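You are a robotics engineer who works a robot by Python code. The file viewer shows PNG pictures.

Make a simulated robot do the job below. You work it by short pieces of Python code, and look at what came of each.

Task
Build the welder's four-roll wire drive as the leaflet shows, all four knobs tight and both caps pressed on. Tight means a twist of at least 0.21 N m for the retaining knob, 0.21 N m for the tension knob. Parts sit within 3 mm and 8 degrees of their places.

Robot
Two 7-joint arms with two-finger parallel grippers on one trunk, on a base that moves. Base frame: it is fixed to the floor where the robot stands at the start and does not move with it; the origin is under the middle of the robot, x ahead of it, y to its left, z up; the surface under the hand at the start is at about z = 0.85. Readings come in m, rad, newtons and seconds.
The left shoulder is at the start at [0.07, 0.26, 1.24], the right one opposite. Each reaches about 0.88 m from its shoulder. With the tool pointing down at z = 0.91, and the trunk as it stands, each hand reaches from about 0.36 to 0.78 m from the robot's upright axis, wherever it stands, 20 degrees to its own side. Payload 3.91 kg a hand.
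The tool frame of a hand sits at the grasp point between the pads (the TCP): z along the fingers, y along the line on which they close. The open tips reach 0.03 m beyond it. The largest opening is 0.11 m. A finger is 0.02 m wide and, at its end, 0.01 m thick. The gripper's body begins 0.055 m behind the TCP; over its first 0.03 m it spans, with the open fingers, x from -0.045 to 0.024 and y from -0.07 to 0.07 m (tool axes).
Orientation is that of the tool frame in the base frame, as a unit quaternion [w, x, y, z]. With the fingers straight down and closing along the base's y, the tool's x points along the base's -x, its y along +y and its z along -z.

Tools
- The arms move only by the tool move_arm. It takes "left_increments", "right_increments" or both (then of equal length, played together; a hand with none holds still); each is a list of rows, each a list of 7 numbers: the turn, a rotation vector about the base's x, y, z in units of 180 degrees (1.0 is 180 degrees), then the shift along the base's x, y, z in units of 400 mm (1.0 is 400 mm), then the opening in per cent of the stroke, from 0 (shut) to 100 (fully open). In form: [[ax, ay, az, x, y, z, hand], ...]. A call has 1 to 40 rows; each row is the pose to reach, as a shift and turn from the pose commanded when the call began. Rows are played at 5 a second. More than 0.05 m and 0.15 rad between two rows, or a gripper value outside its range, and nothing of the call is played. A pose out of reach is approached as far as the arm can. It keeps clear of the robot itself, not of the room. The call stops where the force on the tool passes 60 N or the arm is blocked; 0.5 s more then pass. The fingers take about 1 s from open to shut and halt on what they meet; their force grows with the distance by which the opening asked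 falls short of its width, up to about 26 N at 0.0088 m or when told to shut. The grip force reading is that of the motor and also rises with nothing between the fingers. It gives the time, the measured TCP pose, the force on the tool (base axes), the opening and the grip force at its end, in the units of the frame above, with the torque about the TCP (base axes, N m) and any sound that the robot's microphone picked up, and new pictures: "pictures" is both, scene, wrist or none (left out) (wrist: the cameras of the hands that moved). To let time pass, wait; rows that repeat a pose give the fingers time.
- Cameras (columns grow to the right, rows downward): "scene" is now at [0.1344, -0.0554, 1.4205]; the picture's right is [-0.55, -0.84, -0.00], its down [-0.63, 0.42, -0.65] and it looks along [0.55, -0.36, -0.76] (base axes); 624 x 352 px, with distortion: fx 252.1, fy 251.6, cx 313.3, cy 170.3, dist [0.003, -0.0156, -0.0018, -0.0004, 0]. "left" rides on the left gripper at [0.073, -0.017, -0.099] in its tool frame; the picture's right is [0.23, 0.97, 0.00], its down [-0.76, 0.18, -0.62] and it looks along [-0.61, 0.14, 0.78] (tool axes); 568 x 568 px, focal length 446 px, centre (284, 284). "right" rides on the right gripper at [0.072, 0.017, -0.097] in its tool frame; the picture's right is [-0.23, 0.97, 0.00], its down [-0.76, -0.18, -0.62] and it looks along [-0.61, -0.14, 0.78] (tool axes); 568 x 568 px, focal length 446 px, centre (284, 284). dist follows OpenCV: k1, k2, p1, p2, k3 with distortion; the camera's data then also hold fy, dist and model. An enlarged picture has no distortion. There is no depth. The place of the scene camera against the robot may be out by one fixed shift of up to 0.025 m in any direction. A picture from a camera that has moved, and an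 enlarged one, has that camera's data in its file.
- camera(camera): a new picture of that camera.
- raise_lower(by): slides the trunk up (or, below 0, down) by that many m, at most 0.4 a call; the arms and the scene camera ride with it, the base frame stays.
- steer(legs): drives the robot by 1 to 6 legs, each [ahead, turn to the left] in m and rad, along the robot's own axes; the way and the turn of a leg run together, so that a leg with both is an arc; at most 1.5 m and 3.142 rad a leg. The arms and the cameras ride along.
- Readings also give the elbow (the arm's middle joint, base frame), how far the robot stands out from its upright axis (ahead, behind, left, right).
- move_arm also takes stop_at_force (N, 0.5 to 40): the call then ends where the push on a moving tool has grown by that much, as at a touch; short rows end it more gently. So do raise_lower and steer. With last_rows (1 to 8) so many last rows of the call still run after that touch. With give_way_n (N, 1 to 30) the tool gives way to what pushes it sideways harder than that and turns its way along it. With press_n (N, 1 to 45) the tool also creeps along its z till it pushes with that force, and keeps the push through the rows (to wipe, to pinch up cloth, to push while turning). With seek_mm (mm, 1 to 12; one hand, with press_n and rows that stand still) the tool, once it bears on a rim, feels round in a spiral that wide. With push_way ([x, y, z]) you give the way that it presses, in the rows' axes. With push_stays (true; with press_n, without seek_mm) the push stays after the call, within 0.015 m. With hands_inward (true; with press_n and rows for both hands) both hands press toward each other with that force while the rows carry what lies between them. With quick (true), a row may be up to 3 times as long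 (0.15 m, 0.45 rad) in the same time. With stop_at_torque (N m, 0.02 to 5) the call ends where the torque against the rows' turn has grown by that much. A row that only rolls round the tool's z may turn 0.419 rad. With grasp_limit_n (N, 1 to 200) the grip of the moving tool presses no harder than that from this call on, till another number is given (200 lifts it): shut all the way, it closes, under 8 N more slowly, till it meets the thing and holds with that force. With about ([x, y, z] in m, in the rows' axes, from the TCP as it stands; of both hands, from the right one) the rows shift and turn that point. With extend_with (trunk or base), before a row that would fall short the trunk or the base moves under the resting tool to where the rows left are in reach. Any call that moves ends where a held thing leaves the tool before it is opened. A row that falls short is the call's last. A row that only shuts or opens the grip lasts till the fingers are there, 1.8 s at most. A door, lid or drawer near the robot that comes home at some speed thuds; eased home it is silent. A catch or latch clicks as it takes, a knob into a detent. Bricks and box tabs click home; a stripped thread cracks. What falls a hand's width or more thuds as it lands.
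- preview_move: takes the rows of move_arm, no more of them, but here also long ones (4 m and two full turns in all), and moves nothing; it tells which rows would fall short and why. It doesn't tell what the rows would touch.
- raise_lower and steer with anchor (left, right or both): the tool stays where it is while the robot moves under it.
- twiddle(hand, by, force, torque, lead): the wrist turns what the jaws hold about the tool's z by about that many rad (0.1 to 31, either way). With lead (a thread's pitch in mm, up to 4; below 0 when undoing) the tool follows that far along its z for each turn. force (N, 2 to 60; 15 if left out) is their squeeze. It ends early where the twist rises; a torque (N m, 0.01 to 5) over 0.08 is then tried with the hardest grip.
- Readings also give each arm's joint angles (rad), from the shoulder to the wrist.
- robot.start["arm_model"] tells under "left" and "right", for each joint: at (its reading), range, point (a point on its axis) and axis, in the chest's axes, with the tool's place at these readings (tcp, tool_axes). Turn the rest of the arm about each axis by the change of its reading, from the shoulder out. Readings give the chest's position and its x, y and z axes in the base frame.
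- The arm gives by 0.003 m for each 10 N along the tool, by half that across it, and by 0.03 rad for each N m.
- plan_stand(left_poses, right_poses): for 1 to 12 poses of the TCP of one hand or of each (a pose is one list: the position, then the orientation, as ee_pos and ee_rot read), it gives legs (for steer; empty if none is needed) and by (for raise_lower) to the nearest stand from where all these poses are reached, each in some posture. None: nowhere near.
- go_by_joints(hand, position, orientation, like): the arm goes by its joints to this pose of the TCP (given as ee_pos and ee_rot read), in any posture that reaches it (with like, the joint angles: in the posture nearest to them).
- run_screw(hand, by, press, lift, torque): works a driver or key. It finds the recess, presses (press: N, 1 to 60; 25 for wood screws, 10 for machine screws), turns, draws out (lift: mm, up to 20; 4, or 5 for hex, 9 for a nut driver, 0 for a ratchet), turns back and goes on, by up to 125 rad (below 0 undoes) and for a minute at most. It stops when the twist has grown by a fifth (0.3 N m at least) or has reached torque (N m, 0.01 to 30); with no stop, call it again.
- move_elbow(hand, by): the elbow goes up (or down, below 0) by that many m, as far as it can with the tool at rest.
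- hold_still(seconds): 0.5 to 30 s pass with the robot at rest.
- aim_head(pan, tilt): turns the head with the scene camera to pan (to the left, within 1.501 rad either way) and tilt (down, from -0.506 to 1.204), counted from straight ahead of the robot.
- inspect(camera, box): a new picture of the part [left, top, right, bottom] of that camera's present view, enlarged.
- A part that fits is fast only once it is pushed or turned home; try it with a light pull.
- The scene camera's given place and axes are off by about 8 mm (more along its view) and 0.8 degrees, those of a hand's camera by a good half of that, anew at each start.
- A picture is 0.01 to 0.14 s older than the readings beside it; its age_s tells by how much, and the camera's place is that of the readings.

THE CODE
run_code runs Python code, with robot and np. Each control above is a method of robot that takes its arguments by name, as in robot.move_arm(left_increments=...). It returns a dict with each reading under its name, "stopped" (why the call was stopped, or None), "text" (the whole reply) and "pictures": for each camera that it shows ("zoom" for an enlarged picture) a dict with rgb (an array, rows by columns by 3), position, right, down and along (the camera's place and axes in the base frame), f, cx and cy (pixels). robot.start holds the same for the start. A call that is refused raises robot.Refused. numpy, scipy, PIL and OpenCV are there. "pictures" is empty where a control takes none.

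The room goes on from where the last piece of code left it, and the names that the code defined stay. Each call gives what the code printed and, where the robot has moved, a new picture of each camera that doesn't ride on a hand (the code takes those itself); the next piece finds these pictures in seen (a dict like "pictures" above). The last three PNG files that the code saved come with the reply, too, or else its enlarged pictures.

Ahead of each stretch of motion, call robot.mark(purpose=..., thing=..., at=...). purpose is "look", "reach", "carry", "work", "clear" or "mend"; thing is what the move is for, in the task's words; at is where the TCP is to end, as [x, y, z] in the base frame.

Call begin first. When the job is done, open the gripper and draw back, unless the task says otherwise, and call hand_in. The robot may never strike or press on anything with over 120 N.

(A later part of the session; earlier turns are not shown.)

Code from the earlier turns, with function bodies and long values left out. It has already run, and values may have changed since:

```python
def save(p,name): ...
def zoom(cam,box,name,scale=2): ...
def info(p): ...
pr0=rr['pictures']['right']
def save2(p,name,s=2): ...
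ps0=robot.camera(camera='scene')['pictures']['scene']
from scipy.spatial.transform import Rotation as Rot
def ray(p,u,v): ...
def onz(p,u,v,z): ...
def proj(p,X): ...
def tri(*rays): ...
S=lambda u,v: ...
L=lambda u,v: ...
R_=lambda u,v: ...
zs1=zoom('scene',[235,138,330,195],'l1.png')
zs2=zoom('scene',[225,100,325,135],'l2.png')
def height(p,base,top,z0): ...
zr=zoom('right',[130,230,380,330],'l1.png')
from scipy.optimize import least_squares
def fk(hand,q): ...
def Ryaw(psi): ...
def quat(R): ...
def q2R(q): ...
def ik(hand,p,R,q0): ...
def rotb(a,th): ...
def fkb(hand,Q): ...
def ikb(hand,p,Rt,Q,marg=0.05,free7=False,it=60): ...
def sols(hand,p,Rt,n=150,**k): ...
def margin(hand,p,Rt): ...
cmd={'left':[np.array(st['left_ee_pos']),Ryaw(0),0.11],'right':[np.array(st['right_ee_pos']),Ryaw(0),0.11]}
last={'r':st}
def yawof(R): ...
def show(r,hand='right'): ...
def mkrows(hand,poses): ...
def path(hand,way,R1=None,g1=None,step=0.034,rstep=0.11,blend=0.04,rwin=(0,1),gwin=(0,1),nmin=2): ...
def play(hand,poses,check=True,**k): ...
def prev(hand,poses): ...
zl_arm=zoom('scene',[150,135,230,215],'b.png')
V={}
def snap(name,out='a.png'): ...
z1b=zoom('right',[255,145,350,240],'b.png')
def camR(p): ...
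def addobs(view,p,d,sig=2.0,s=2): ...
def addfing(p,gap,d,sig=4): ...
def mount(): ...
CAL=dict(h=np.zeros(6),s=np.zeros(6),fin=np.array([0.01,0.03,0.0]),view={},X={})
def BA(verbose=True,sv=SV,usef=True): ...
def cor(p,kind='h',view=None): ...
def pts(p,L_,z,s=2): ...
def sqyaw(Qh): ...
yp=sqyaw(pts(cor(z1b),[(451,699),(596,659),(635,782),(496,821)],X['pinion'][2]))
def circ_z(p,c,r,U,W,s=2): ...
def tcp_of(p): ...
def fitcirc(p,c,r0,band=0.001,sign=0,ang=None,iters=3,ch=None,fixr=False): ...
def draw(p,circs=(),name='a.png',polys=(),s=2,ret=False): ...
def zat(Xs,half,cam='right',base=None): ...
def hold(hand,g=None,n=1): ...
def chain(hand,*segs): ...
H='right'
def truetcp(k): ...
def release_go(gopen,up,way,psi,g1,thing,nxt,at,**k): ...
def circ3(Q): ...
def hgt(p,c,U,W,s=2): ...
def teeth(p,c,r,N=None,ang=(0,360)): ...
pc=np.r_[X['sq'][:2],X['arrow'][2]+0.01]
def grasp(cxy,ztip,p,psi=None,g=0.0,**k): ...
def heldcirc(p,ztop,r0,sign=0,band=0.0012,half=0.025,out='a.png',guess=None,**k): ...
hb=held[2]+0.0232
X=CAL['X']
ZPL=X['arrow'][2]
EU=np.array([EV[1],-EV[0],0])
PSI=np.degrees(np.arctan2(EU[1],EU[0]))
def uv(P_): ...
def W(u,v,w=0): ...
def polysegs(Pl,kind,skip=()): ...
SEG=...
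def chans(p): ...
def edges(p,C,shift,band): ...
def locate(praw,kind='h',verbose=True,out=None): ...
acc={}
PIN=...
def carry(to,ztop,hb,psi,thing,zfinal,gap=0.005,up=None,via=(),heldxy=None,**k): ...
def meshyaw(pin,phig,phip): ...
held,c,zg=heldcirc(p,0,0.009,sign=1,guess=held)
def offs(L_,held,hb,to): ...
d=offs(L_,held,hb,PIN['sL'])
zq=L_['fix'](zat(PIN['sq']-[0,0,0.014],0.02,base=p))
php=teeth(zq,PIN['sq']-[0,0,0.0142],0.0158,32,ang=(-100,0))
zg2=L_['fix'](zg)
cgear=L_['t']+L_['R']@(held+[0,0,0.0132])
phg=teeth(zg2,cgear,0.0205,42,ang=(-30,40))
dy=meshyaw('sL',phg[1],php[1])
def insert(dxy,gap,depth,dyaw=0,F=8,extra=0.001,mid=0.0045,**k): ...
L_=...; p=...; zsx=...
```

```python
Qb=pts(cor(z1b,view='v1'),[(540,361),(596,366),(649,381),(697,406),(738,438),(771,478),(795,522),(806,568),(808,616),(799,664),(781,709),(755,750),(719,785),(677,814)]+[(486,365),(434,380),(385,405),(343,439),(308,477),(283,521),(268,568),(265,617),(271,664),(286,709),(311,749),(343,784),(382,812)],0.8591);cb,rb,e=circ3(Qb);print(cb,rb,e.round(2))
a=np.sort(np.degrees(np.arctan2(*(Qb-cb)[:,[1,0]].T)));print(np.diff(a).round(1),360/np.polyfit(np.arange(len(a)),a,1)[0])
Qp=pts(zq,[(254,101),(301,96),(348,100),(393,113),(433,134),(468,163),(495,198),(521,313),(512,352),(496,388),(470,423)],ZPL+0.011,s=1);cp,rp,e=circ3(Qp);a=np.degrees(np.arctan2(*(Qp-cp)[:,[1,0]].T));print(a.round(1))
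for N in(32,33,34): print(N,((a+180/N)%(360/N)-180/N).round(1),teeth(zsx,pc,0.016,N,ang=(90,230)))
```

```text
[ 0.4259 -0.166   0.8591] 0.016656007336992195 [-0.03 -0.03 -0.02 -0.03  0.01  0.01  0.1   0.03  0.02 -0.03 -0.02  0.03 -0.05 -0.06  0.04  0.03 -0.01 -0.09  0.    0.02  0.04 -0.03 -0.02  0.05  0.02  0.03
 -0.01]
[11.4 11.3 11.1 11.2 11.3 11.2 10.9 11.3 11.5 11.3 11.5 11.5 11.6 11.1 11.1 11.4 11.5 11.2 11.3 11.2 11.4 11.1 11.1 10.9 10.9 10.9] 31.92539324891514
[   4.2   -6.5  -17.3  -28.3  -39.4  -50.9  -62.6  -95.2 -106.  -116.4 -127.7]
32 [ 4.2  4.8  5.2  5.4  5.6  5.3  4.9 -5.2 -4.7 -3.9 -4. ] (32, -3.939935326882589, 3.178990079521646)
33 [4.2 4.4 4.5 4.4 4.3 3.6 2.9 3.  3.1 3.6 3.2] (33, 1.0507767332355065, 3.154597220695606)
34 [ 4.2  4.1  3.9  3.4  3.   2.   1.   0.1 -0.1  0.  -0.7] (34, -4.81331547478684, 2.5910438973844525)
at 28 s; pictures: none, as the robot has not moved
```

```python
def phase(Q,c,N):
    a=np.arctan2(*(Q-c)[:,[1,0]].T);return np.degrees(np.angle(np.exp(1j*N*a).sum()))/N
print('bench',phase(Qb,cb,32),'square',yp)
e=np.diff(pts(zq,[(264,365),(396,396)],ZPL+0.0255,s=1),axis=0)[0];print('square now',np.degrees(np.arctan2(e[1],e[0]))+90)
s_=least_squares(lambda x:(Qp[:,:2]-x[:2]-0.0167*np.c_[np.cos(x[2]-np.radians(11.25)*np.array([0,1,2,3,4,5,6,9,10,11,12])),np.sin(x[2]-np.radians(11.25)*np.array([0,1,2,3,4,5,6,9,10,11,12]))]).ravel()*1000,[cp[0],cp[1],0.08]);print(uv([*s_.x[:2],ZPL]),np.degrees(s_.x[2]),s_.fun.round(2))
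PHP=np.degrees(s_.x[2]);dy=meshyaw('sL',2.25,PHP);print(dy)
if abs(dy)<2.5:
    r=insert(d*0.8,-d[2],0.0371,dyaw=dy,mid=0.003)
    p=snap('v7',None);L_=locate(p);offs(L_,held,hb,W(-18.86,33.9,0))
    zsx=zat(X['sq'],0.05,cam='scene');draw(zsx,[],'b.png')
```

```text
bench 5.609880976695866 square -10.19418420818242
square now -21.058502555850367
[-33.63   0.21   0.  ] 5.824663723622771 [ 0.06 -0.16  0.07 -0.04  0.07  0.04  0.03  0.07 -0.01  0.12 -0.14  0.08 -0.29  0.05 -0.07  0.05  0.01  0.01  0.16 -0.13  0.12 -0.09]
1.1116112121956148
t 30.0 stop stopped in row 9 (right hand): the force on the tool changed by as much as was asked; the commanded pose now lies on the row's line, as far along as the tool got | pos [0.5256, -0.1838, 0.9758] d(mm) [ 0.9 -0.8 27.3] yaw 187.8 dR(deg) [ 0.11  0.01 -0.1 ] 
   F [1.0, -0.6, -0.1] T [-0.01, -0.03, -0.04] gap 0.0194 gf 25.3 q [1.929, 0.353, -2.18, 1.791, -1.033, 0.229, -0.309]
   > right joints allow a turn about the tool's z of: [3.316, -2.793]
   > stopped in row 9 (right hand): the force on the tool changed by as much as was asked; the commanded pose now lies on the row's line, as far along as the tool got
cam in tool [ 0.0729  0.0148 -0.0973] [-0.6068 -0.1424  0.7819] [-0.2293  0.9734 -0.0007]
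locate rot [0.03 0.01 0.  ] shift [-0.98 -0.72 -0.13] sd [0.15 0.15 0.13] n 216 med|r| 0.1 ['arrow', 'plate0', 'plate1', 'sLt', 'sM', 'sRt']
target - part foot (mm) [  0.17   0.26 -26.04]  true-cmd [-0.5  0.4 -0.7]
at 30 s; pictures: scene, b.png
```

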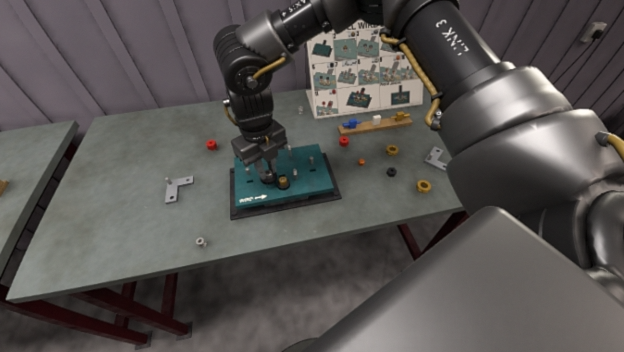

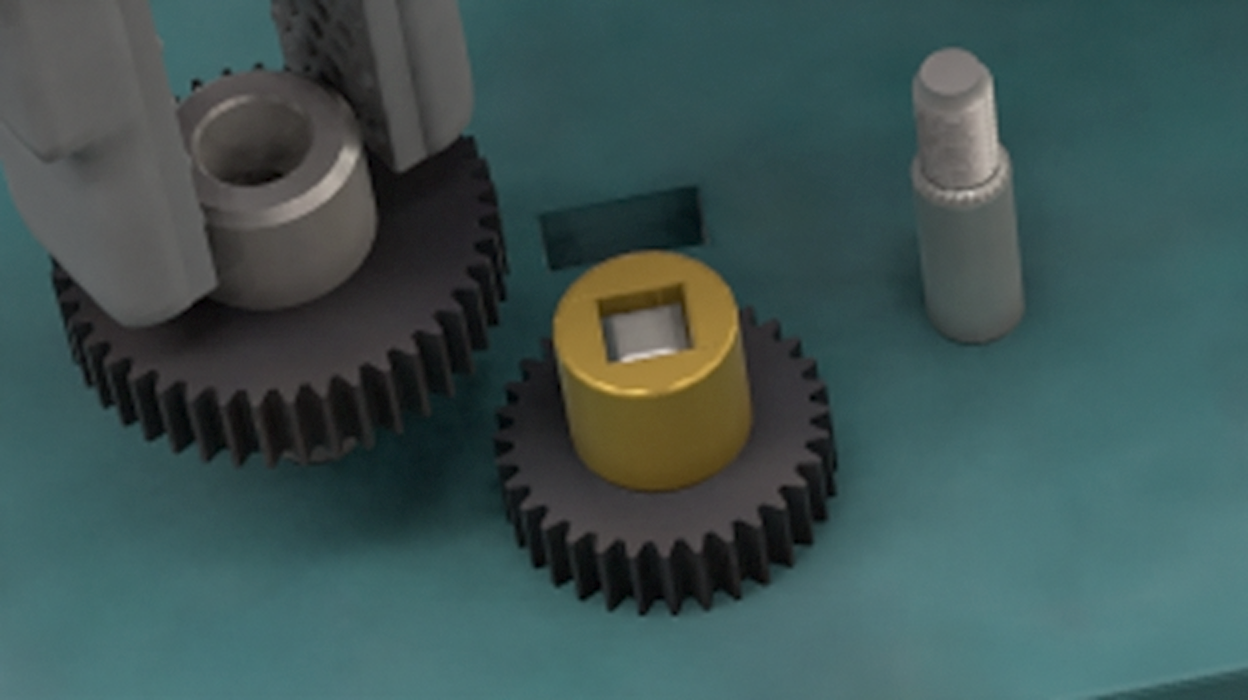

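```python
h2,c,zg=heldcirc(p,0,0.0087,sign=1,guess=held,out=None)
r=play(H,hold(H,n=2),press_n=10,seek_mm=2)
p=snap('v7',None);L_=locate(p);h2,c,zg=heldcirc(p,0,0.0087,sign=1,guess=held,out=None);offs(L_,held,hb,W(-18.86,33.9,0))
zsx=zat(X['sq'],0.05,cam='scene');draw(zsx,[],'b.png')
```

```text
in tool (mm) [ 0.21  0.4  22.86] r 8.59 q 0.71
t 36.0 stop stopped in row 2 (right hand): it sank and bears again, or is held from two sides; the commanded pose is now the measured one | pos [0.5277, -0.1836, 0.9503] d(mm) [  2.1   0.2 -25.5] yaw 187.8 dR(deg) [ 0.44  0.26 -0.1 ] 
   F [-1.8, 0.7, 0.8] T [0.0, 0.05, 0.01] gap 0.0194 gf 25.8 q [1.874, 0.353, -2.185, 1.763, -1.016, 0.194, -0.332]
   > right joints allow a turn about the tool's z of: [3.316, -2.793]
   > the right tool went since the first touch: [0.0021, -0.0007, -0.0237]
   > stopped in row 2 (right hand): it sank and bears again, or is held from two sides; the commanded pose is now the measured one
cam in tool [ 0.0716  0.0164 -0.0993] [-0.606  -0.1438  0.7824] [-0.2292  0.9734  0.0013]
locate rot [-0.01  0.04  0.02] shift [-0.14  0.31 -0.29] sd [0.15 0.15 0.11] n 161 med|r| 0.11 ['arrow', 'plate0', 'plate3', 'sLt', 'sM', 'sRt']
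in tool (mm) [ 0.    0.47 22.86] r 8.66 q 0.49
target - part foot (mm) [-1.58  0.21 -2.13]  true-cmd [-0.6 -0.   0.9]
at 36 s; pictures: scene, b.png
```

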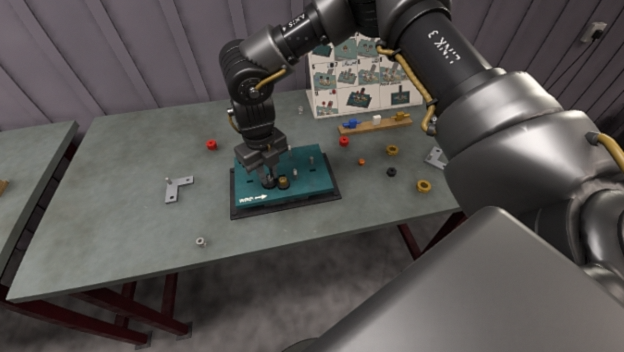

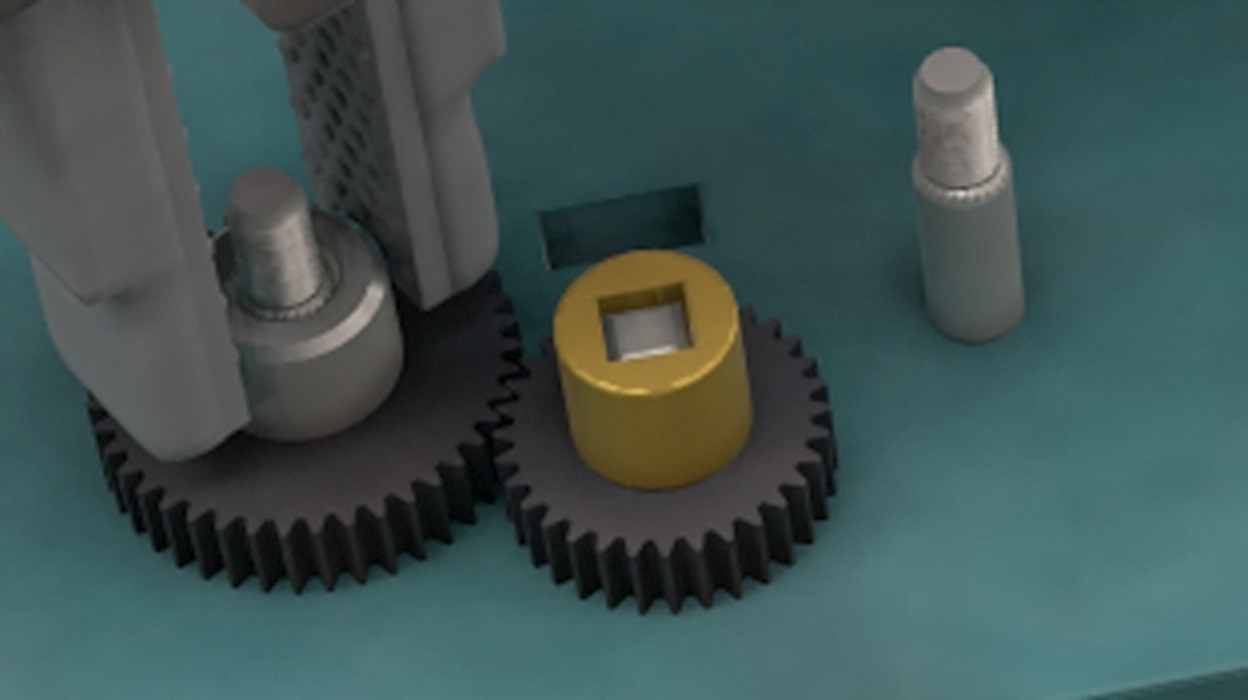

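```python
zf=L_['fix'](zg)
cw=L_['t']+L_['R']@h2;o=zf['position'];dd=(cw-o)/np.linalg.norm(cw-o)
for off in(0,0.0003):
    Xq,e=tri((o,dd),(PIN['sL']+[off,0,0],np.array([0,0,1.])));print('hub top above plate',1000*(Xq[2]-ZPL),'miss',1000*e[0],'in tool',1000*L_['R'].T@(Xq-L_['t']),'r',8.63*np.linalg.norm(Xq-o)/np.linalg.norm(cw-o))
cs,rs,qs=fitcirc(zf,PIN['sL'],0.003,band=0.0006);print(1000*(cs-PIN['sL']),rs,qs)
draw(zf,[(cs,rs),(Xq,0.0088),(W(-18.86,33.9,10),0.0215,(255,0,0))],'a.png')
```

```text
hub top above plate 22.874061423980518 miss 0.07046673774515787 in tool [-1.4805 -0.0288 25.3252] r 8.795394843539167
hub top above plate 23.33420642357831 miss 0.09358038316121582 in tool [-1.1915  0.0294 24.8634] r 8.764338915217676
[-0.0612  0.1143  0.    ] 0.0029628654535749947 0.9777777777777777
at 36 s; pictures: a.png
```

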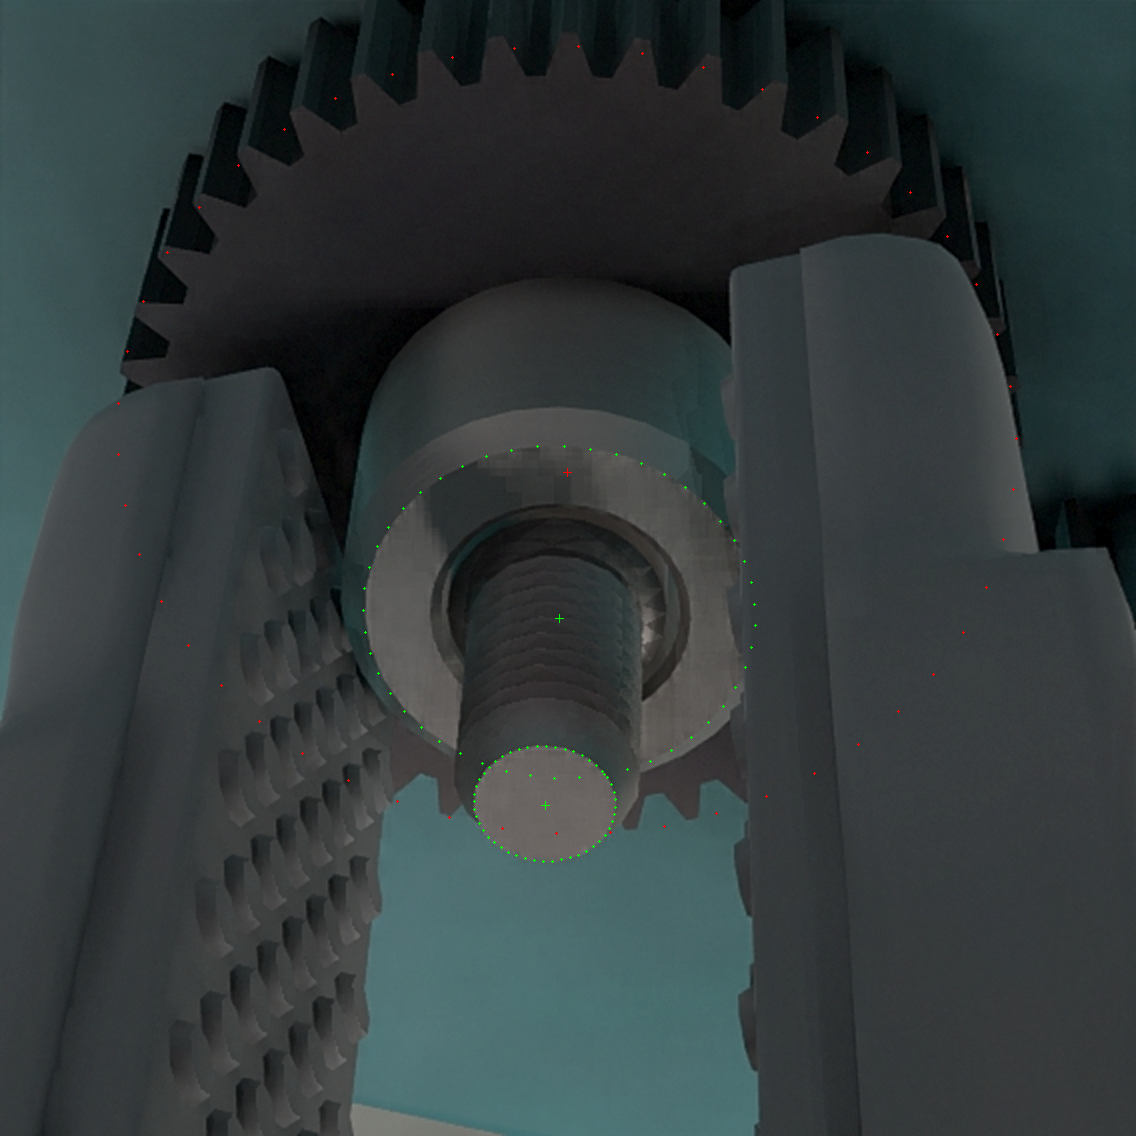

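```python
ZT=0.8474
def sc(p,u,v,h,s=2): return onz(cor(p,'s'),u/s,v/s,ZT+h)
PT=dict(gear2=sc(zs2,335,326,0.023),spring2=sc(zs2,942,233,0.024),red2=sc(zl_arm,807,72,0.023),armB_h1=sc(zl_arm,608,396,0.01),armB_h2=sc(zl_arm,467,549,0.01),armB_in=sc(zl_arm,519,443,0.01))
def rc(p,u,v,h,s=2): return onz(cor(p,view='v0'),u/s,v/s,ZT+h)
PT.update(proll1=rc(pr0,15,255,0.012),proll2=rc(pr0,127,512,0.012),knob2=rc(pr0,85,414,0.02),cap2=sc(ps0,928,362,0.014),gold=rc(zr,197,630,0.045),white=rc(zr,544,666,0.045),blue=rc(zr,884,700,0.045))
for k in('roll1','roll2','knob1','cap1','red1','spring1','armA_h1','armA_h2','armA_in'): PT[k]=CAL['X'][k]
for k,v_ in PT.items(): print(k,v_)
tg=dict(plate=(0.502,-0.247,0.95),plateHi=(0.502,-0.247,1.03),armB=(*PT['armB_in'][:2],0.88),red2=(*PT['red2'][:2],0.885),gear2=(*PT['gear2'][:2],0.892),spring2=(*PT['spring2'][:2],0.89),proll2=(*PT['proll2'][:2],0.882),cap2=(*PT['cap2'][:2],0.88),roll2=(*PT['roll2'][:2],0.88))
print(list(tg))
for a,h in[(0.1,12),(0.11,12),(0.12,8),(0.13,5),(0.09,16),(0.10,16),(0.08,20)]:
    hr=np.radians(h);bx=a*np.sin(hr)/hr;by=a*(1-np.cos(hr))/hr;Rb=Rot.from_euler('z',h,degrees=True).as_matrix()
    for tz in(1.24,1.30):
        print(a,h,tz,np.round([margin('right',Rb.T@(np.array(p_)-[bx,by,tz]),Ryaw(160)) for p_ in tg.values()],2))
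```

```text
gear2 [ 0.8628 -0.2768  0.8704]
spring2 [ 0.8023 -0.4436  0.8714]
red2 [ 0.8036 -0.107   0.8704]
armB_h1 [ 0.7032 -0.0019  0.8574]
armB_h2 [0.6658 0.0521 0.8574]
armB_in [0.6996 0.0278 0.8574]
proll1 [ 0.3602 -0.787   0.8594]
proll2 [ 0.5035 -0.813   0.8594]
knob2 [ 0.4389 -0.7956  0.8674]
cap2 [ 0.2613 -0.6558  0.8614]
gold [ 0.5591 -0.6955  0.8924]
white [ 0.5893 -0.6158  0.8924]
blue [ 0.6192 -0.5355  0.8924]
roll1 [ 0.4656 -0.5778  0.8632]
roll2 [ 0.3132 -0.5479  0.8632]
knob1 [ 0.3982 -0.5076  0.8687]
cap1 [ 0.481  -0.4642  0.8622]
red1 [ 0.5759 -0.4696  0.8744]
spring1 [0.4896 0.0231 0.8712]
armA_h1 [ 0.3284 -0.6556  0.8593]
armA_h2 [ 0.3823 -0.6936  0.8593]
armA_in [ 0.3578 -0.6595  0.8593]
['plate', 'plateHi', 'armB', 'red2', 'gear2', 'spring2', 'proll2', 'cap2', 'roll2']
0.1 12 1.24 [ 0.04 -1.    0.51  0.52 -1.    0.39  0.17  0.25  0.32]
0.1 12 1.3 [ 0.14  0.02  0.48  0.47 -1.    0.27  0.09  0.4   0.45]
0.11 12 1.24 [-1.   -1.    0.51  0.53  0.22  0.44  0.18  0.23  0.32]
0.11 12 1.3 [ 0.11 -1.    0.5   0.55 -1.    0.35  0.17  0.37  0.44]
0.12 8 1.24 [ 0.03 -1.    0.43  0.52 -1.    0.43  0.22  0.31  0.3 ]
0.12 8 1.3 [ 0.13 -1.    0.41  0.48 -1.    0.34  0.22  0.46  0.42]
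0.13 5 1.24 [ 0.04 -1.    0.36  0.47 -1.    0.43  0.26  0.37  0.27]
0.13 5 1.3 [ 0.14  0.02  0.33  0.41 -1.    0.33  0.24  0.51  0.4 ]
0.09 16 1.24 [ 0.02 -1.    0.56  0.52  0.12  0.39  0.16  0.18  0.26]
0.09 16 1.3 [ 0.12 -1.    0.58  0.53 -1.    0.3  -1.    0.31  0.45]
0.1 16 1.24 [-1.   -1.    0.57  0.54  0.28  0.46  0.19  0.16  0.23]
0.1 16 1.3 [ 0.09 -1.    0.59  0.56  0.12  0.38 -1.    0.29  0.41]
0.08 20 1.24 [-1.   -1.    0.54  0.52  0.21  0.4   0.18  0.11  0.17]
0.08 20 1.3 [ 0.11 -1.    0.59  0.55 -1.    0.3  -1.    0.23  0.34]
at 36 s; pictures: none, as the robot has not moved
```

```python
c1=cor(V['v1']['p'],view='v1');c2f=cor(V['v2']['p'],view='v2')
print('column corners',tri(ray(c1,567/2,565/2),ray(c2f,516/2,569/2)),[onz(c1,u/2,v/2,z) for u,v in[(567,565),(730,497)] for z in(0.2,0.3)])
print('edge',[onz(c1,u/2,v/2,ZT) for u,v in[(5,556),(600,492),(1100,438)]])
for bx in(0.09,0.10,0.11,0.12,0.16,0.17,0.18):
    for tz in(1.24,1.28):
        print(bx,tz,np.round([margin('right',np.array(p_)-[bx,0,tz],Ryaw(160)) for p_ in tg.values()],2))
```

```text
column corners (array([0.0128, 0.0718, 0.3575]), [0.0011958803715532921, 0.0011958803715532967]) [array([-0.0948,  0.1318,  0.2   ]), array([-0.0257,  0.094 ,  0.3   ]), array([-0.095 , -0.1059,  0.2   ]), array([-0.0259, -0.1188,  0.3   ])]
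edge [array([0.4724, 0.102 , 0.8474]), array([ 0.38  , -0.1431,  0.8474]), array([ 0.3103, -0.3283,  0.8474])]
0.09 1.24 [ 0.27  0.21  0.06 -1.   -1.   -1.   -1.    0.39  0.32]
0.09 1.28 [ 0.32  0.23  0.02 -1.   -1.   -1.   -1.    0.62  0.39]
0.1 1.24 [ 0.23  0.17  0.1  -1.   -1.   -1.   -1.    0.39  0.3 ]
0.1 1.28 [ 0.29  0.19  0.06 -1.   -1.   -1.   -0.13  0.62  0.38]
0.11 1.24 [ 0.19  0.14  0.14 -1.   -1.   -1.    0.17  0.39  0.28]
0.11 1.28 [ 0.25  0.15  0.1  -1.   -1.   -1.    0.12  0.62  0.36]
0.12 1.24 [ 0.16  0.1   0.17  0.2  -1.   -1.    0.22  0.4   0.27]
0.12 1.28 [ 0.21  0.12  0.14 -1.   -1.   -1.    0.18  0.61  0.35]
0.16 1.24 [ 0.02 -1.    0.25  0.39  0.21  0.48  0.37  0.41  0.22]
0.16 1.28 [ 0.07 -1.    0.23  0.35 -1.    0.47  0.35  0.51  0.31]
0.17 1.24 [-1.   -1.    0.26  0.42  0.33  0.51  0.42  0.4   0.21]
0.17 1.28 [ 0.04 -1.    0.25  0.39  0.26  0.52  0.41  0.49  0.3 ]
0.18 1.24 [-1.   -1.    0.28  0.45  0.45  0.52  0.47  0.38  0.2 ]
0.18 1.28 [ 0.02 -1.    0.26  0.43  0.35  0.52  0.44  0.46  0.29]
at 36 s; pictures: none, as the robot has not moved
```

```python
eb=[onz(cor(zs2,'s'),u/2,v/2,ZT) for u,v in[(0,131),(900,12)]];print('back edge u',[float(e@EU) for e in eb],'gear2 u',PT['gear2']@EU)
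g2=PT['gear2']
r=release_go(0.029,1.035,[[0.66,-0.27,1.03]],100,0.04,'gear','second gear',[*g2[:2],0.895])
zsx=zat(X['sq'],0.05,cam='scene');draw(zsx,[],'b.png')
def drive(a,turn=0.0):
    r0=last['r'];r=robot.steer(legs=[[a,turn]]);b0=np.array(r0['chest position']);b1=np.array(r['chest position'])
    A0=np.array(r0['chest axes']).T;A1=np.array(r['chest axes']).T;ang=Rot.from_matrix(A1@A0.T).as_rotvec()[2];D=Rot.from_euler('z',ang).as_matrix()
    for h in cmd: cmd[h][0]=b1+D@(cmd[h][0]-b0);cmd[h][1]=D@cmd[h][1]
    show(r);print('chest',b1,'heading',np.degrees(ang),r['robot x, y, heading']);return r
r=drive(0.175)
```

```text
back edge u [1.063523178624131, 1.0637005290889474] gear2 u 0.9051105726654443
t 37.1 stop None | pos [0.5281, -0.1835, 0.9502] d(mm) [ 0.4  0.1 -0.1] yaw 187.7 dR(deg) [ 0.44  0.26 -0.21] 
   F [0.4, -0.6, -0.3] T [0.0, -0.01, 0.0] gap 0.0293 gf 0.1 q [1.874, 0.353, -2.185, 1.761, -1.016, 0.194, -0.332]
   > right joints allow a turn about the tool's z of: [3.316, -2.793]
22 rows; preview: every row is in reach
t 41.8 stop None | pos [0.6612, -0.2694, 1.0297] d(mm) [ 1.2  0.6 -0.3] yaw 100.0 dR(deg) [ 0.19 -0.31 -0.02] 
   F [0.7, 0.8, 0.1] T [-0.03, 0.0, -0.03] gap 0.0402 gf 0.0 q [1.864, 0.3, -2.14, 1.025, -1.292, 0.483, 0.541]
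   > right joints allow a turn about the tool's z of: [2.443, -3.84]
t 43.7 stop None | pos [0.8357, -0.2733, 1.0276] d(mm) [-0.4 -1.2 -3.1] yaw 99.8 dR(deg) [ 0.28 -0.38 -0.03] 
   F [0.5, 0.3, 0.1] T [0.02, 0.0, -0.01] gap 0.0402 gf 0.2 q [1.862, 0.302, -2.14, 1.026, -1.29, 0.482, 0.541]
chest [0.1775 0.0003 1.2392] heading -0.1489818334917862 [0.1746, 0.0031, 0.0]
at 44 s; pictures: scene, b.png
```

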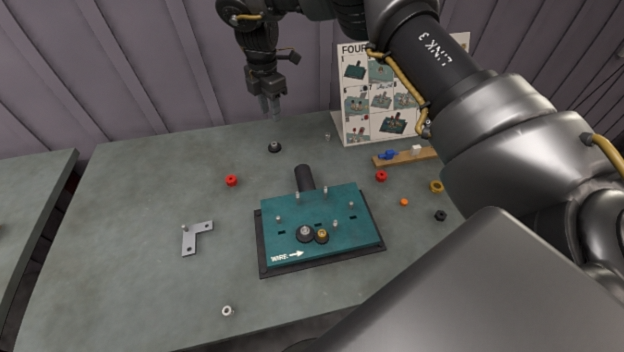

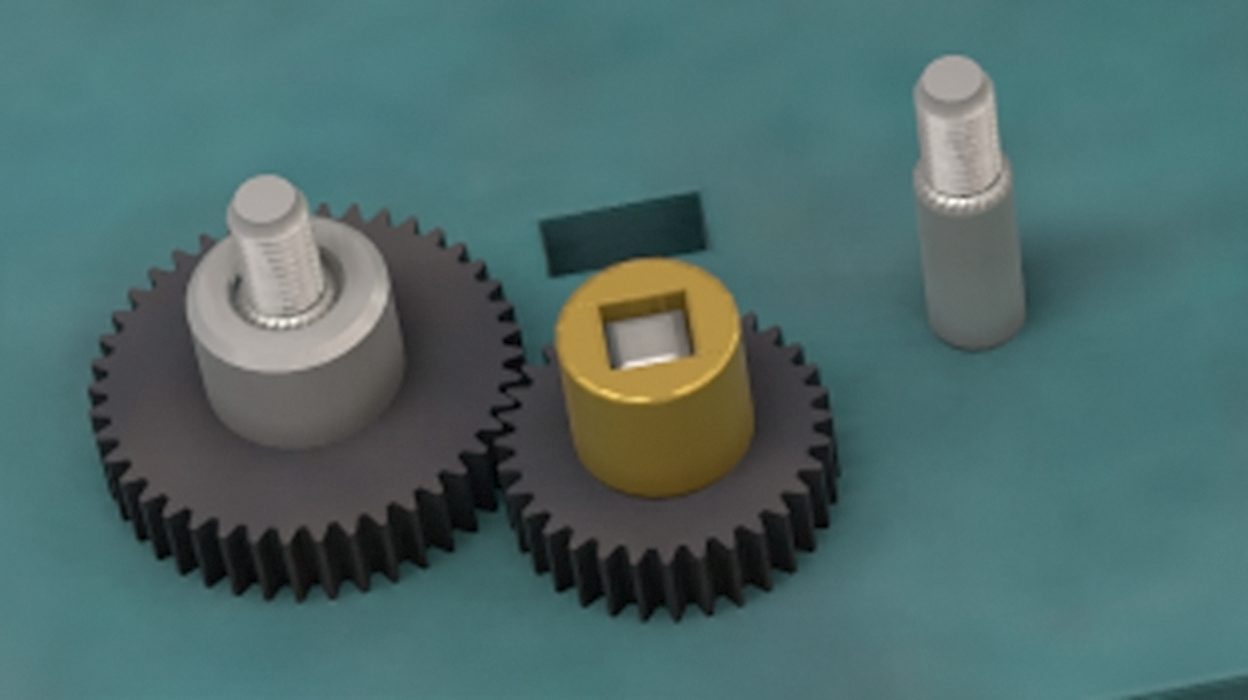

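```python
cmd[H][0]=np.array(last['r']['right_ee_pos']);cmd[H][1]=Rot.from_rotvec(np.radians([0.27,-0.3,0])).as_matrix()@cmd[H][1]
ps=path(H,[[g2[0]-0.003,g2[1],0.98],[*g2[:2],0.945]],R1=Ryaw(100),step=0.028)
if 'every row' in prev(H,ps)['text']:
    r=play(H,ps);p=snap('v8',None)
    z8=zat(g2,0.03,base=p);c,r_,q_=fitcirc(z8,g2,0.0088,band=0.003,sign=1);print(c,r_,q_);draw(z8,[(c,r_)],'a.png',s=1)
    zs5=zat([W(70,34,47),W(-34,0,0),W(27,87,20),W(27,-87,20)],0.012,cam='scene')
    draw(zs5,[(v_,0.003) for v_ in PIN.values()],'b.png',polys=[[s['a'],s['b']] for s in SEG])
```

```text
6 rows; preview: every row is in reach
t 45.4 stop None | pos [0.8611, -0.2758, 0.9477] d(mm) [-1.7  1.   2.7] yaw 99.8 dR(deg) [-0.18  0.15 -0.18] 
   F [-0.5, -0.7, -0.1] T [0.02, 0.02, 0.01] gap 0.0402 gf 0.0 q [1.681, 0.182, -2.248, 0.723, -1.189, 0.553, 0.438]
   > right joints allow a turn about the tool's z of: [2.793, -3.665]
cam in tool [ 0.0717  0.0156 -0.0978] [-0.6057 -0.1432  0.7827] [-0.2276  0.9738  0.002 ]
[ 0.8624 -0.2766  0.8704] 0.008806815399992321 1.0
at 45 s; pictures: scene, a.png, b.png
```

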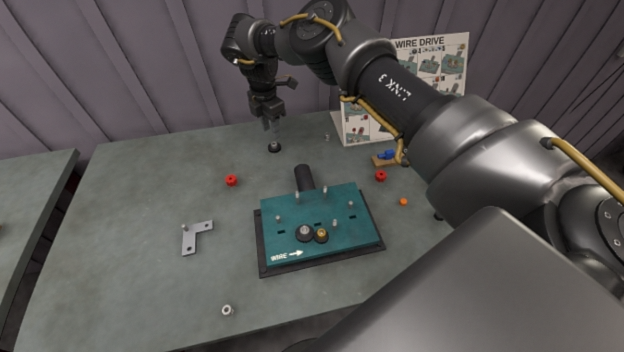

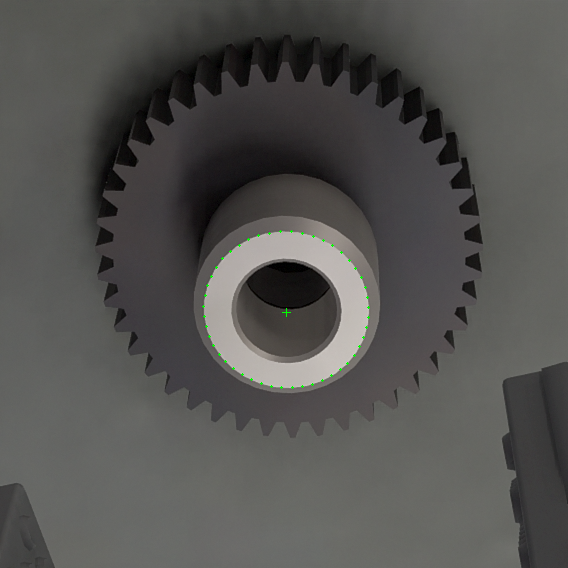

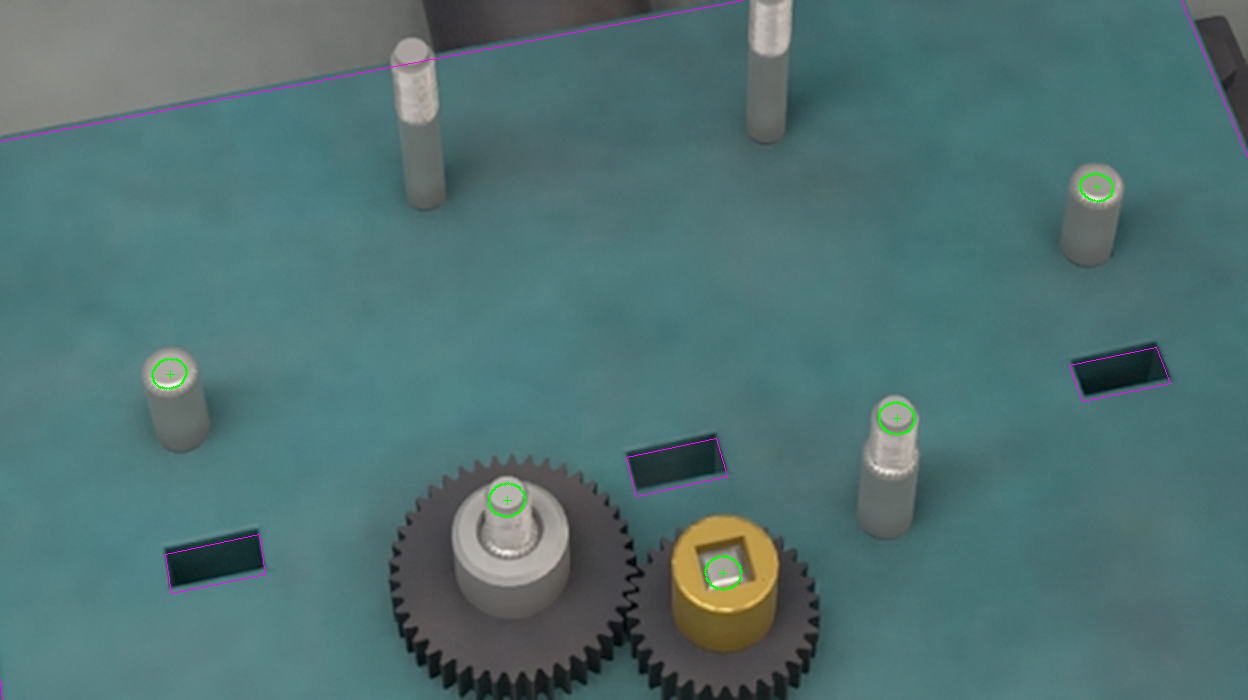

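```python
def heldfit(p,ztop,r0,rknown=False,guess=None,out='a.png',sig=0.0008,s=1,half=0.022,sign=0,band=0.0012,usey=True,**k):
    t,Rt=tcp_of(p)
    if guess is None:
        tz=(t[2]+last['r']['right_ee_pos'][2])/2;guess=np.array([0,0,tz-ztop])
    c0=t+Rt@guess;z=zat(c0,half,base=p);c,r_,q_=fitcirc(z,c0,r0,band=band,sign=sign,**k)
    o=Rt.T@(z['position']-t);h=Rt.T@(c-t);dv=h-o
    ests=[((guess[2]-o[2])/dv[2],sig/dv[2])]
    if usey: ests.append((-o[1]/dv[1],0.00013/abs(dv[1])))
    if rknown: ests.append((r0/r_,0.00004/r_))
    w=np.array([1/e[1]**2 for e in ests]);sc_=np.sum(w*[e[0] for e in ests])/w.sum();hh=o+dv*sc_
    print('held (mm)',np.round(1000*hh,2),'z by prior/y/r',[round(1000*(o[2]+dv[2]*e[0]),1) for e in ests],'r',round(1000*r_*sc_,2),'q',round(q_,2))
    if out: draw(z,[(c,r_)],out,s=s)
    return hh,z
ph0=teeth(z8,c-[0,0,0.013],0.0205,42,ang=(-115,-45));print(ph0)
r=grasp(c,ZT+0.013,V['v8']['p'])
p=snap('g_g2',None)
held,zg=heldfit(p,ZT+0.023,0.0088,rknown=True,sign=1)
hb=held[2]+0.023
t,Rt=tcp_of(p);ph=teeth(zg,t+Rt@(held+[0,0,0.013]),0.0205,42,ang=(-110,-45));print(ph,yawof(Rt))
```

```text
(42, 1.1643895345292516, 4.461297700264907)
t 47.2 stop None | pos [0.8628, -0.2769, 0.8939] d(mm) [-0.9  1.1  3.1] yaw 99.8 dR(deg) [-0.16 -0.01 -0.18] 
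   F [-0.9, 0.7, 0.3] T [0.01, -0.03, 0.02] gap 0.0182 gf 25.8 q [1.573, 0.145, -2.283, 0.614, -1.112, 0.562, 0.429]
   > right joints allow a turn about the tool's z of: [2.793, -3.665]
cam in tool [ 0.0711  0.0159 -0.0976] [-0.6071 -0.1409  0.782 ] [-0.2265  0.974  -0.0003]
held (mm) [-0.63 -0.03 22.96] z by prior/y/r [np.float64(23.3), np.float64(22.8), np.float64(22.9)] r 8.8 q 0.87
(42, 0.7505469824067041, 1.5645947531982365) 99.86516393247459
at 47 s; pictures: scene, a.png
```

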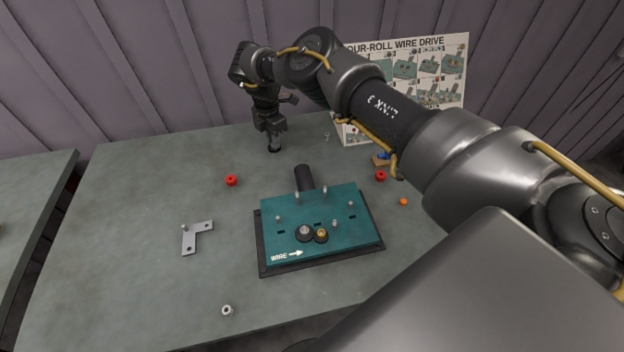

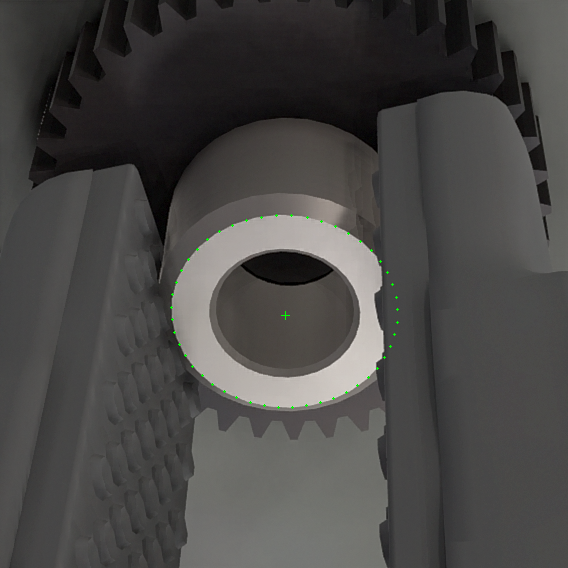

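```python
def sync(w=1.0):
    r=last['r'];cmd[H][0]=cmd[H][0]+w*(np.array(r['right_ee_pos'])-cmd[H][0])
    cmd[H][1]=Rot.from_rotvec(w*Rot.from_matrix(q2R(r['right_ee_rot'])@cmd[H][1].T).as_rotvec()).as_matrix()@cmd[H][1]
sync()
dy=meshyaw('sR',0.9,PHP);psi=99.85+dy;print(psi)
robot.mark(purpose='carry',thing='second gear',at=[*PIN['sR'][:2],ZPL+hb])
c0=cmd[H][0]
r=play(H,path(H,[[c0[0]-0.005,c0[1],1.0],[0.72,-0.262,1.035],[0.59,-0.25,1.035]],R1=Ryaw(psi),step=0.036,blend=0.05))
r=drive(-0.06);sync(0.7)
Rg=Ryaw(psi);tg_=np.r_[PIN['sR'][:2]-(Rg@np.r_[held[:2],0])[:2],PIN['sR'][2]+0.006+hb]
ps=path(H,[[*tg_[:2],1.03],tg_],R1=Rg,step=0.026);ps+=[ps[-1]]
if 'every row' in prev(H,ps)['text']:
    r=play(H,ps);p=snap('v9',None);L_=locate(p,out='b.png')
    held,zg=heldfit(p,0,0.0088,rknown=True,sign=1,guess=held,out=None)
    d=offs(L_,held,hb,PIN['sR'])
    print('gear',teeth(L_['fix'](zg),L_['t']+L_['R']@(held+[0,0,0.013]),0.0205,42,ang=(-110,-45)))
```

```text
99.90662352241768
t 50.5 stop None | pos [0.5895, -0.2496, 1.036] d(mm) [-0.5  0.4  1. ] yaw 99.8 dR(deg) [ 0.18 -0.15 -0.09] 
   F [-0.7, -0.1, -1.4] T [0.01, -0.03, 0.03] gap 0.0182 gf 25.8 q [2.046, 0.656, -2.005, 2.288, -1.227, 0.192, 1.408]
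   > right joints allow a turn about the tool's z of: [1.571, -4.363]
t 51.9 stop None | pos [0.5237, -0.2522, 1.0379] d(mm) [ 0.3 -2.1  2.7] yaw 99.8 dR(deg) [ 0.19 -0.31  0.01] 
   F [-0.3, 0.1, -1.4] T [0.0, -0.08, 0.0] gap 0.0182 gf 26.0 q [2.046, 0.656, -2.005, 2.29, -1.227, 0.19, 1.41]
chest [ 0.1084 -0.0002  1.2395] heading -0.09740652029498931 [0.1112, 0.0026, -0.007]
5 rows; preview: every row is in reach
t 53.1 stop None | pos [0.5059, -0.2475, 0.9891] d(mm) [ 4.1  0.1 -3. ] yaw 99.9 dR(deg) [ 0.25 -0.06 -0.  ] 
   F [0.0, 1.2, -0.9] T [-0.01, -0.02, 0.02] gap 0.0182 gf 25.7 q [1.93, 0.642, -2.026, 2.358, -1.204, 0.038, 1.482]
   > right joints allow a turn about the tool's z of: [1.396, -4.363]
cam in tool [ 0.0711  0.0164 -0.0982] [-0.6043 -0.1442  0.7835] [-0.2284  0.9735  0.0029]
locate rot [-0.11  0.04  0.  ] shift [0.66 0.52 0.83] sd [0.15 0.2  0.14] n 131 med|r| 0.1 ['arrow', 'plate0', 'plate2', 'plate3', 'sRt']
held (mm) [-0.61  0.03 22.84] z by prior/y/r [np.float64(23.0), np.float64(23.0), np.float64(22.7)] r 8.81 q 0.86
target - part foot (mm) [-4.52 -0.97 -3.71]  true-cmd [ 4.5  1.  -2.3]
gear (42, 1.6200901714851454, 0.19421486709400115)
at 53 s; pictures: scene, b.png
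```

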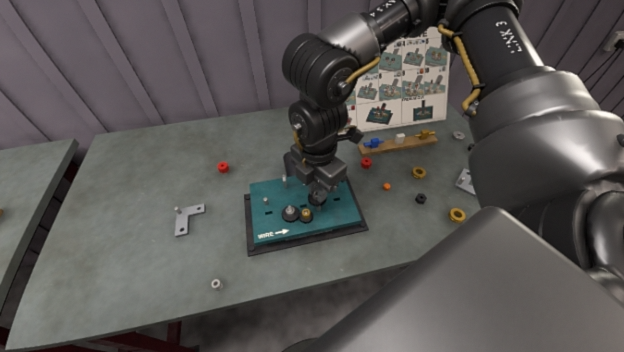

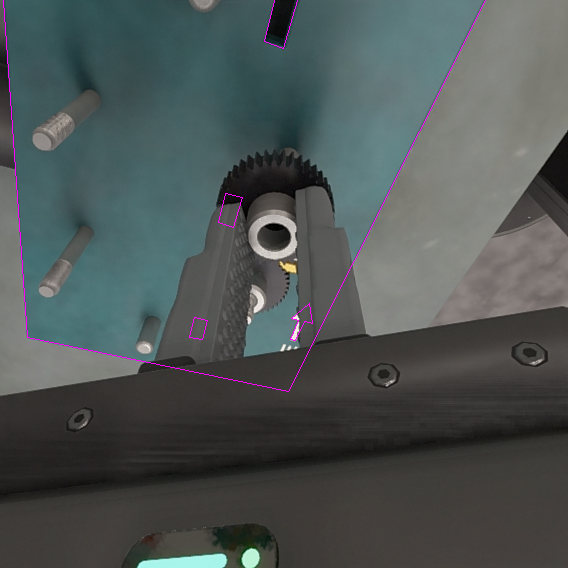

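```python
zt1=L_['fix'](zat([W(68.3,-34,48),W(68.3,-34,0),W(68.3,34,48)],0.008,base=p))
for k,v_ in(('tR',-34),('tL',34)):
    cs,rs,qs=fitcirc(zt1,W(68.3,v_,48),0.003,band=0.0015,sign=1);U=proj(zt1,cs)[0]
    U0={'tL':(397,128),'tR':(702,79)}[k]
    Xq,e=tri(ray(zt1,*U),ray(cor(zs1,'s',view='s0'),U0[0]/2,U0[1]/2));print(k,uv(cs),rs,qs,'tri',uv(Xq),e);PIN[k]=Xq
draw(zt1,[(PIN['tL'],0.003),(PIN['tR'],0.003)],'a.png',s=1)
def lower(dxy,dz,dyaw=0,F=8,step=0.003,first=0.001,**k):
    c0,Rc,g=cmd[H];R1=Rot.from_euler('z',dyaw,degrees=True).as_matrix()@Rc
    n=max(1,int(np.ceil((dz-first)/step)));zs=np.r_[first,np.linspace(first,dz,n+1)[1:]]
    return play(H,[(c0+np.r_[dxy[:2],-z],R1,g) for z in zs],stop_at_force=F,**k)
r=lower(d,0.0037+0.009,first=0.0005)
p=snap('v10',None);L_=locate(p);d=offs(L_,held,hb,W(-18.86,-33.9,23.5))
```

```text
tR [ 66.64 -34.13  48.  ] 0.0029664944979518612 0.9555555555555556 tri [ 66.81 -33.92  47.77] [9.329940738115447e-05, 9.329940738107873e-05]
tL [66.7  33.72 48.  ] 0.002962192071452932 0.9555555555555556 tri [66.75 33.83 47.91] [1.820242223419468e-05, 1.820242223421116e-05]
t 54.9 stop None | pos [0.5019, -0.249, 0.9782] d(mm) [ 4.7 -0.4 -1.2] yaw 99.9 dR(deg) [ 0.09 -0.07 -0.  ] 
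   F [0.4, 0.3, -1.0] T [0.0, -0.03, 0.0] gap 0.0182 gf 25.6 q [1.897, 0.646, -2.035, 2.363, -1.203, -0.002, 1.482]
   > right joints allow a turn about the tool's z of: [1.396, -4.363]
cam in tool [ 0.0709  0.0161 -0.0964] [-0.6057 -0.1438  0.7826] [-0.229   0.9734  0.0016]
locate rot [-0.12 -0.12  0.01] shift [0.52 0.17 0.8 ] sd [0.17 0.17 0.18] n 112 med|r| 0.15 ['arrow', 'plate0', 'plate2', 'plate3', 'sM', 'sRt']
target - part foot (mm) [-0.91  0.63 -4.83]  true-cmd [ 5.3  0.4 -2.1]
at 55 s; pictures: scene, a.png
```

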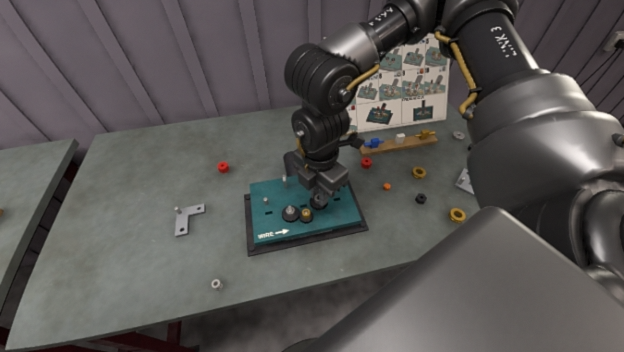

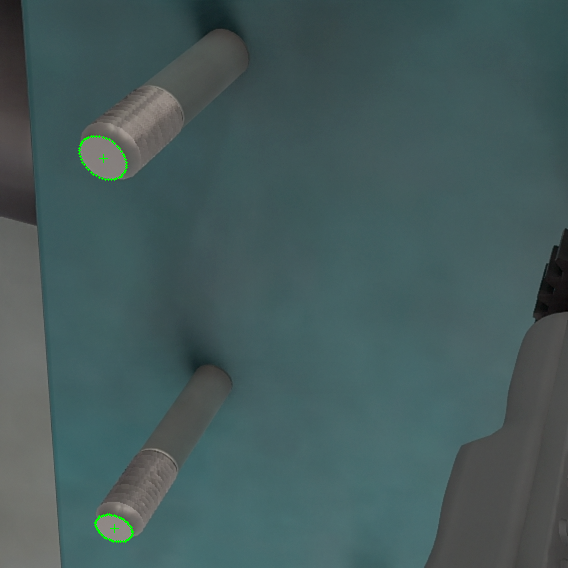

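```python
print({i:round(1000*v_,2) for i,v_ in L_['res'].items()})
PIN['tL']=W(66.8,33.9,47.9);PIN['tR']=W(66.8,-33.9,47.9)
cmd[H][0]=L_['t'].copy()
r=insert(d*0.9,-d[2],0.0235,mid=0.003)
p=snap('v11',None);L_=locate(p);h2,zg=heldfit(p,0,0.0088,rknown=True,sign=1,guess=held,out=None);d=offs(L_,held,hb,W(-18.86,-33.9,0))
zsx=zat(X['sq'],0.05,cam='scene');draw(zsx,[],'b.png',s=1)
```

```text
{0: -0.02, 2: -0.08, 3: 0.01, 4: 0.0, 5: 0.12, 6: -0.05, 12: 0.62, 19: 0.14, 20: -0.27, 21: -0.09, 22: -0.45}
t 57.6 stop None | pos [0.5015, -0.2473, 0.9495] d(mm) [-0.2  0.3  1.5] yaw 99.9 dR(deg) [ 0.09 -0.07 -0.  ] 
   F [-1.8, -0.7, -0.7] T [-0.01, 0.01, 0.01] gap 0.0182 gf 25.9 q [1.829, 0.63, -2.075, 2.334, -1.173, -0.084, 1.459]
   > right joints allow a turn about the tool's z of: [1.396, -4.363]
cam in tool [ 0.0717  0.0166 -0.0969] [-0.6058 -0.1423  0.7828] [-0.2292  0.9734 -0.0006]
locate rot [ 0.01 -0.02  0.05] shift [1.06 0.56 0.09] sd [0.2  0.17 0.22] n 58 med|r| 0.09 ['plate0', 'sM', 'sRt']
held (mm) [-0.73  0.05 23.13] z by prior/y/r [np.float64(22.8), np.float64(23.4), np.float64(23.1)] r 8.8 q 0.61
target - part foot (mm) [-0.07 -0.97  0.37]  true-cmd [0.2 0.9 0.6]
at 58 s; pictures: scene, b.png
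```

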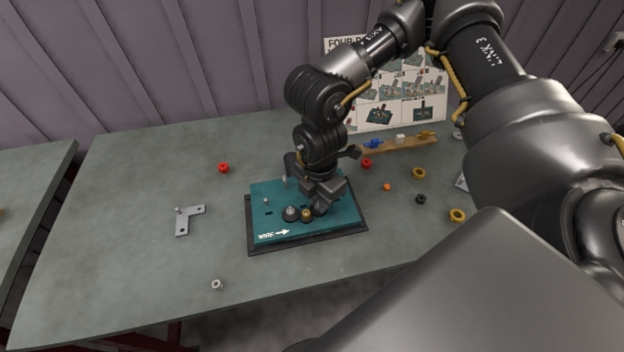

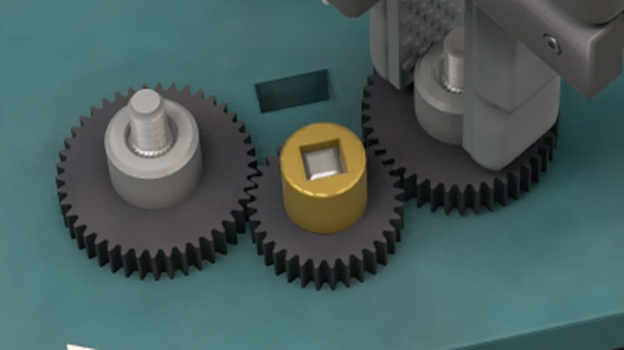

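```python
cmd[H][0]=np.array(last['r']['right_ee_pos'])
gd=PT['gold'];PSU=90+PSI;print(PSU)
r=release_go(0.029,1.02,[[0.53,-0.45,1.02],[*gd[:2],1.0],[*gd[:2],0.965]],PSU,0.034,'second gear','brass outlet guide',[*gd[:2],0.915])
p=snap('v12',None)
z12=zat([gd,gd-[0,0,0.03]],0.03,base=p);draw(z12,[],'a.png')
zsx=zat(X['sq'],0.06,cam='scene');draw(zsx,[],'b.png',s=1)
```

```text
69.45093873275316
t 58.4 stop None | pos [0.5017, -0.2472, 0.9492] d(mm) [ 0.2  0.1 -0.3] yaw 99.9 dR(deg) [ 0.09 -0.07 -0.  ] 
   F [0.2, 0.6, -0.3] T [-0.01, -0.01, 0.03] gap 0.029 gf 0.1 q [1.827, 0.63, -2.075, 2.334, -1.173, -0.084, 1.457]
   > right joints allow a turn about the tool's z of: [1.396, -4.363]
18 rows; preview: every row is in reach
t 62.4 stop None | pos [0.5575, -0.6964, 0.9643] d(mm) [-1.6 -0.9 -0.7] yaw 69.6 dR(deg) [-0.2   0.28  0.19] 
   F [0.0, -0.3, 0.3] T [0.0, 0.01, 0.0] gap 0.0344 gf 0.1 q [1.97, 1.171, -2.34, 1.096, -1.283, 0.311, 0.265]
   > right joints allow a turn about the tool's z of: [2.793, -3.316]
cam in tool [ 0.0705  0.016  -0.0986] [-0.6077 -0.1433  0.781 ] [-0.2285  0.9736  0.0008]
at 62 s; pictures: scene, a.png, b.png
```

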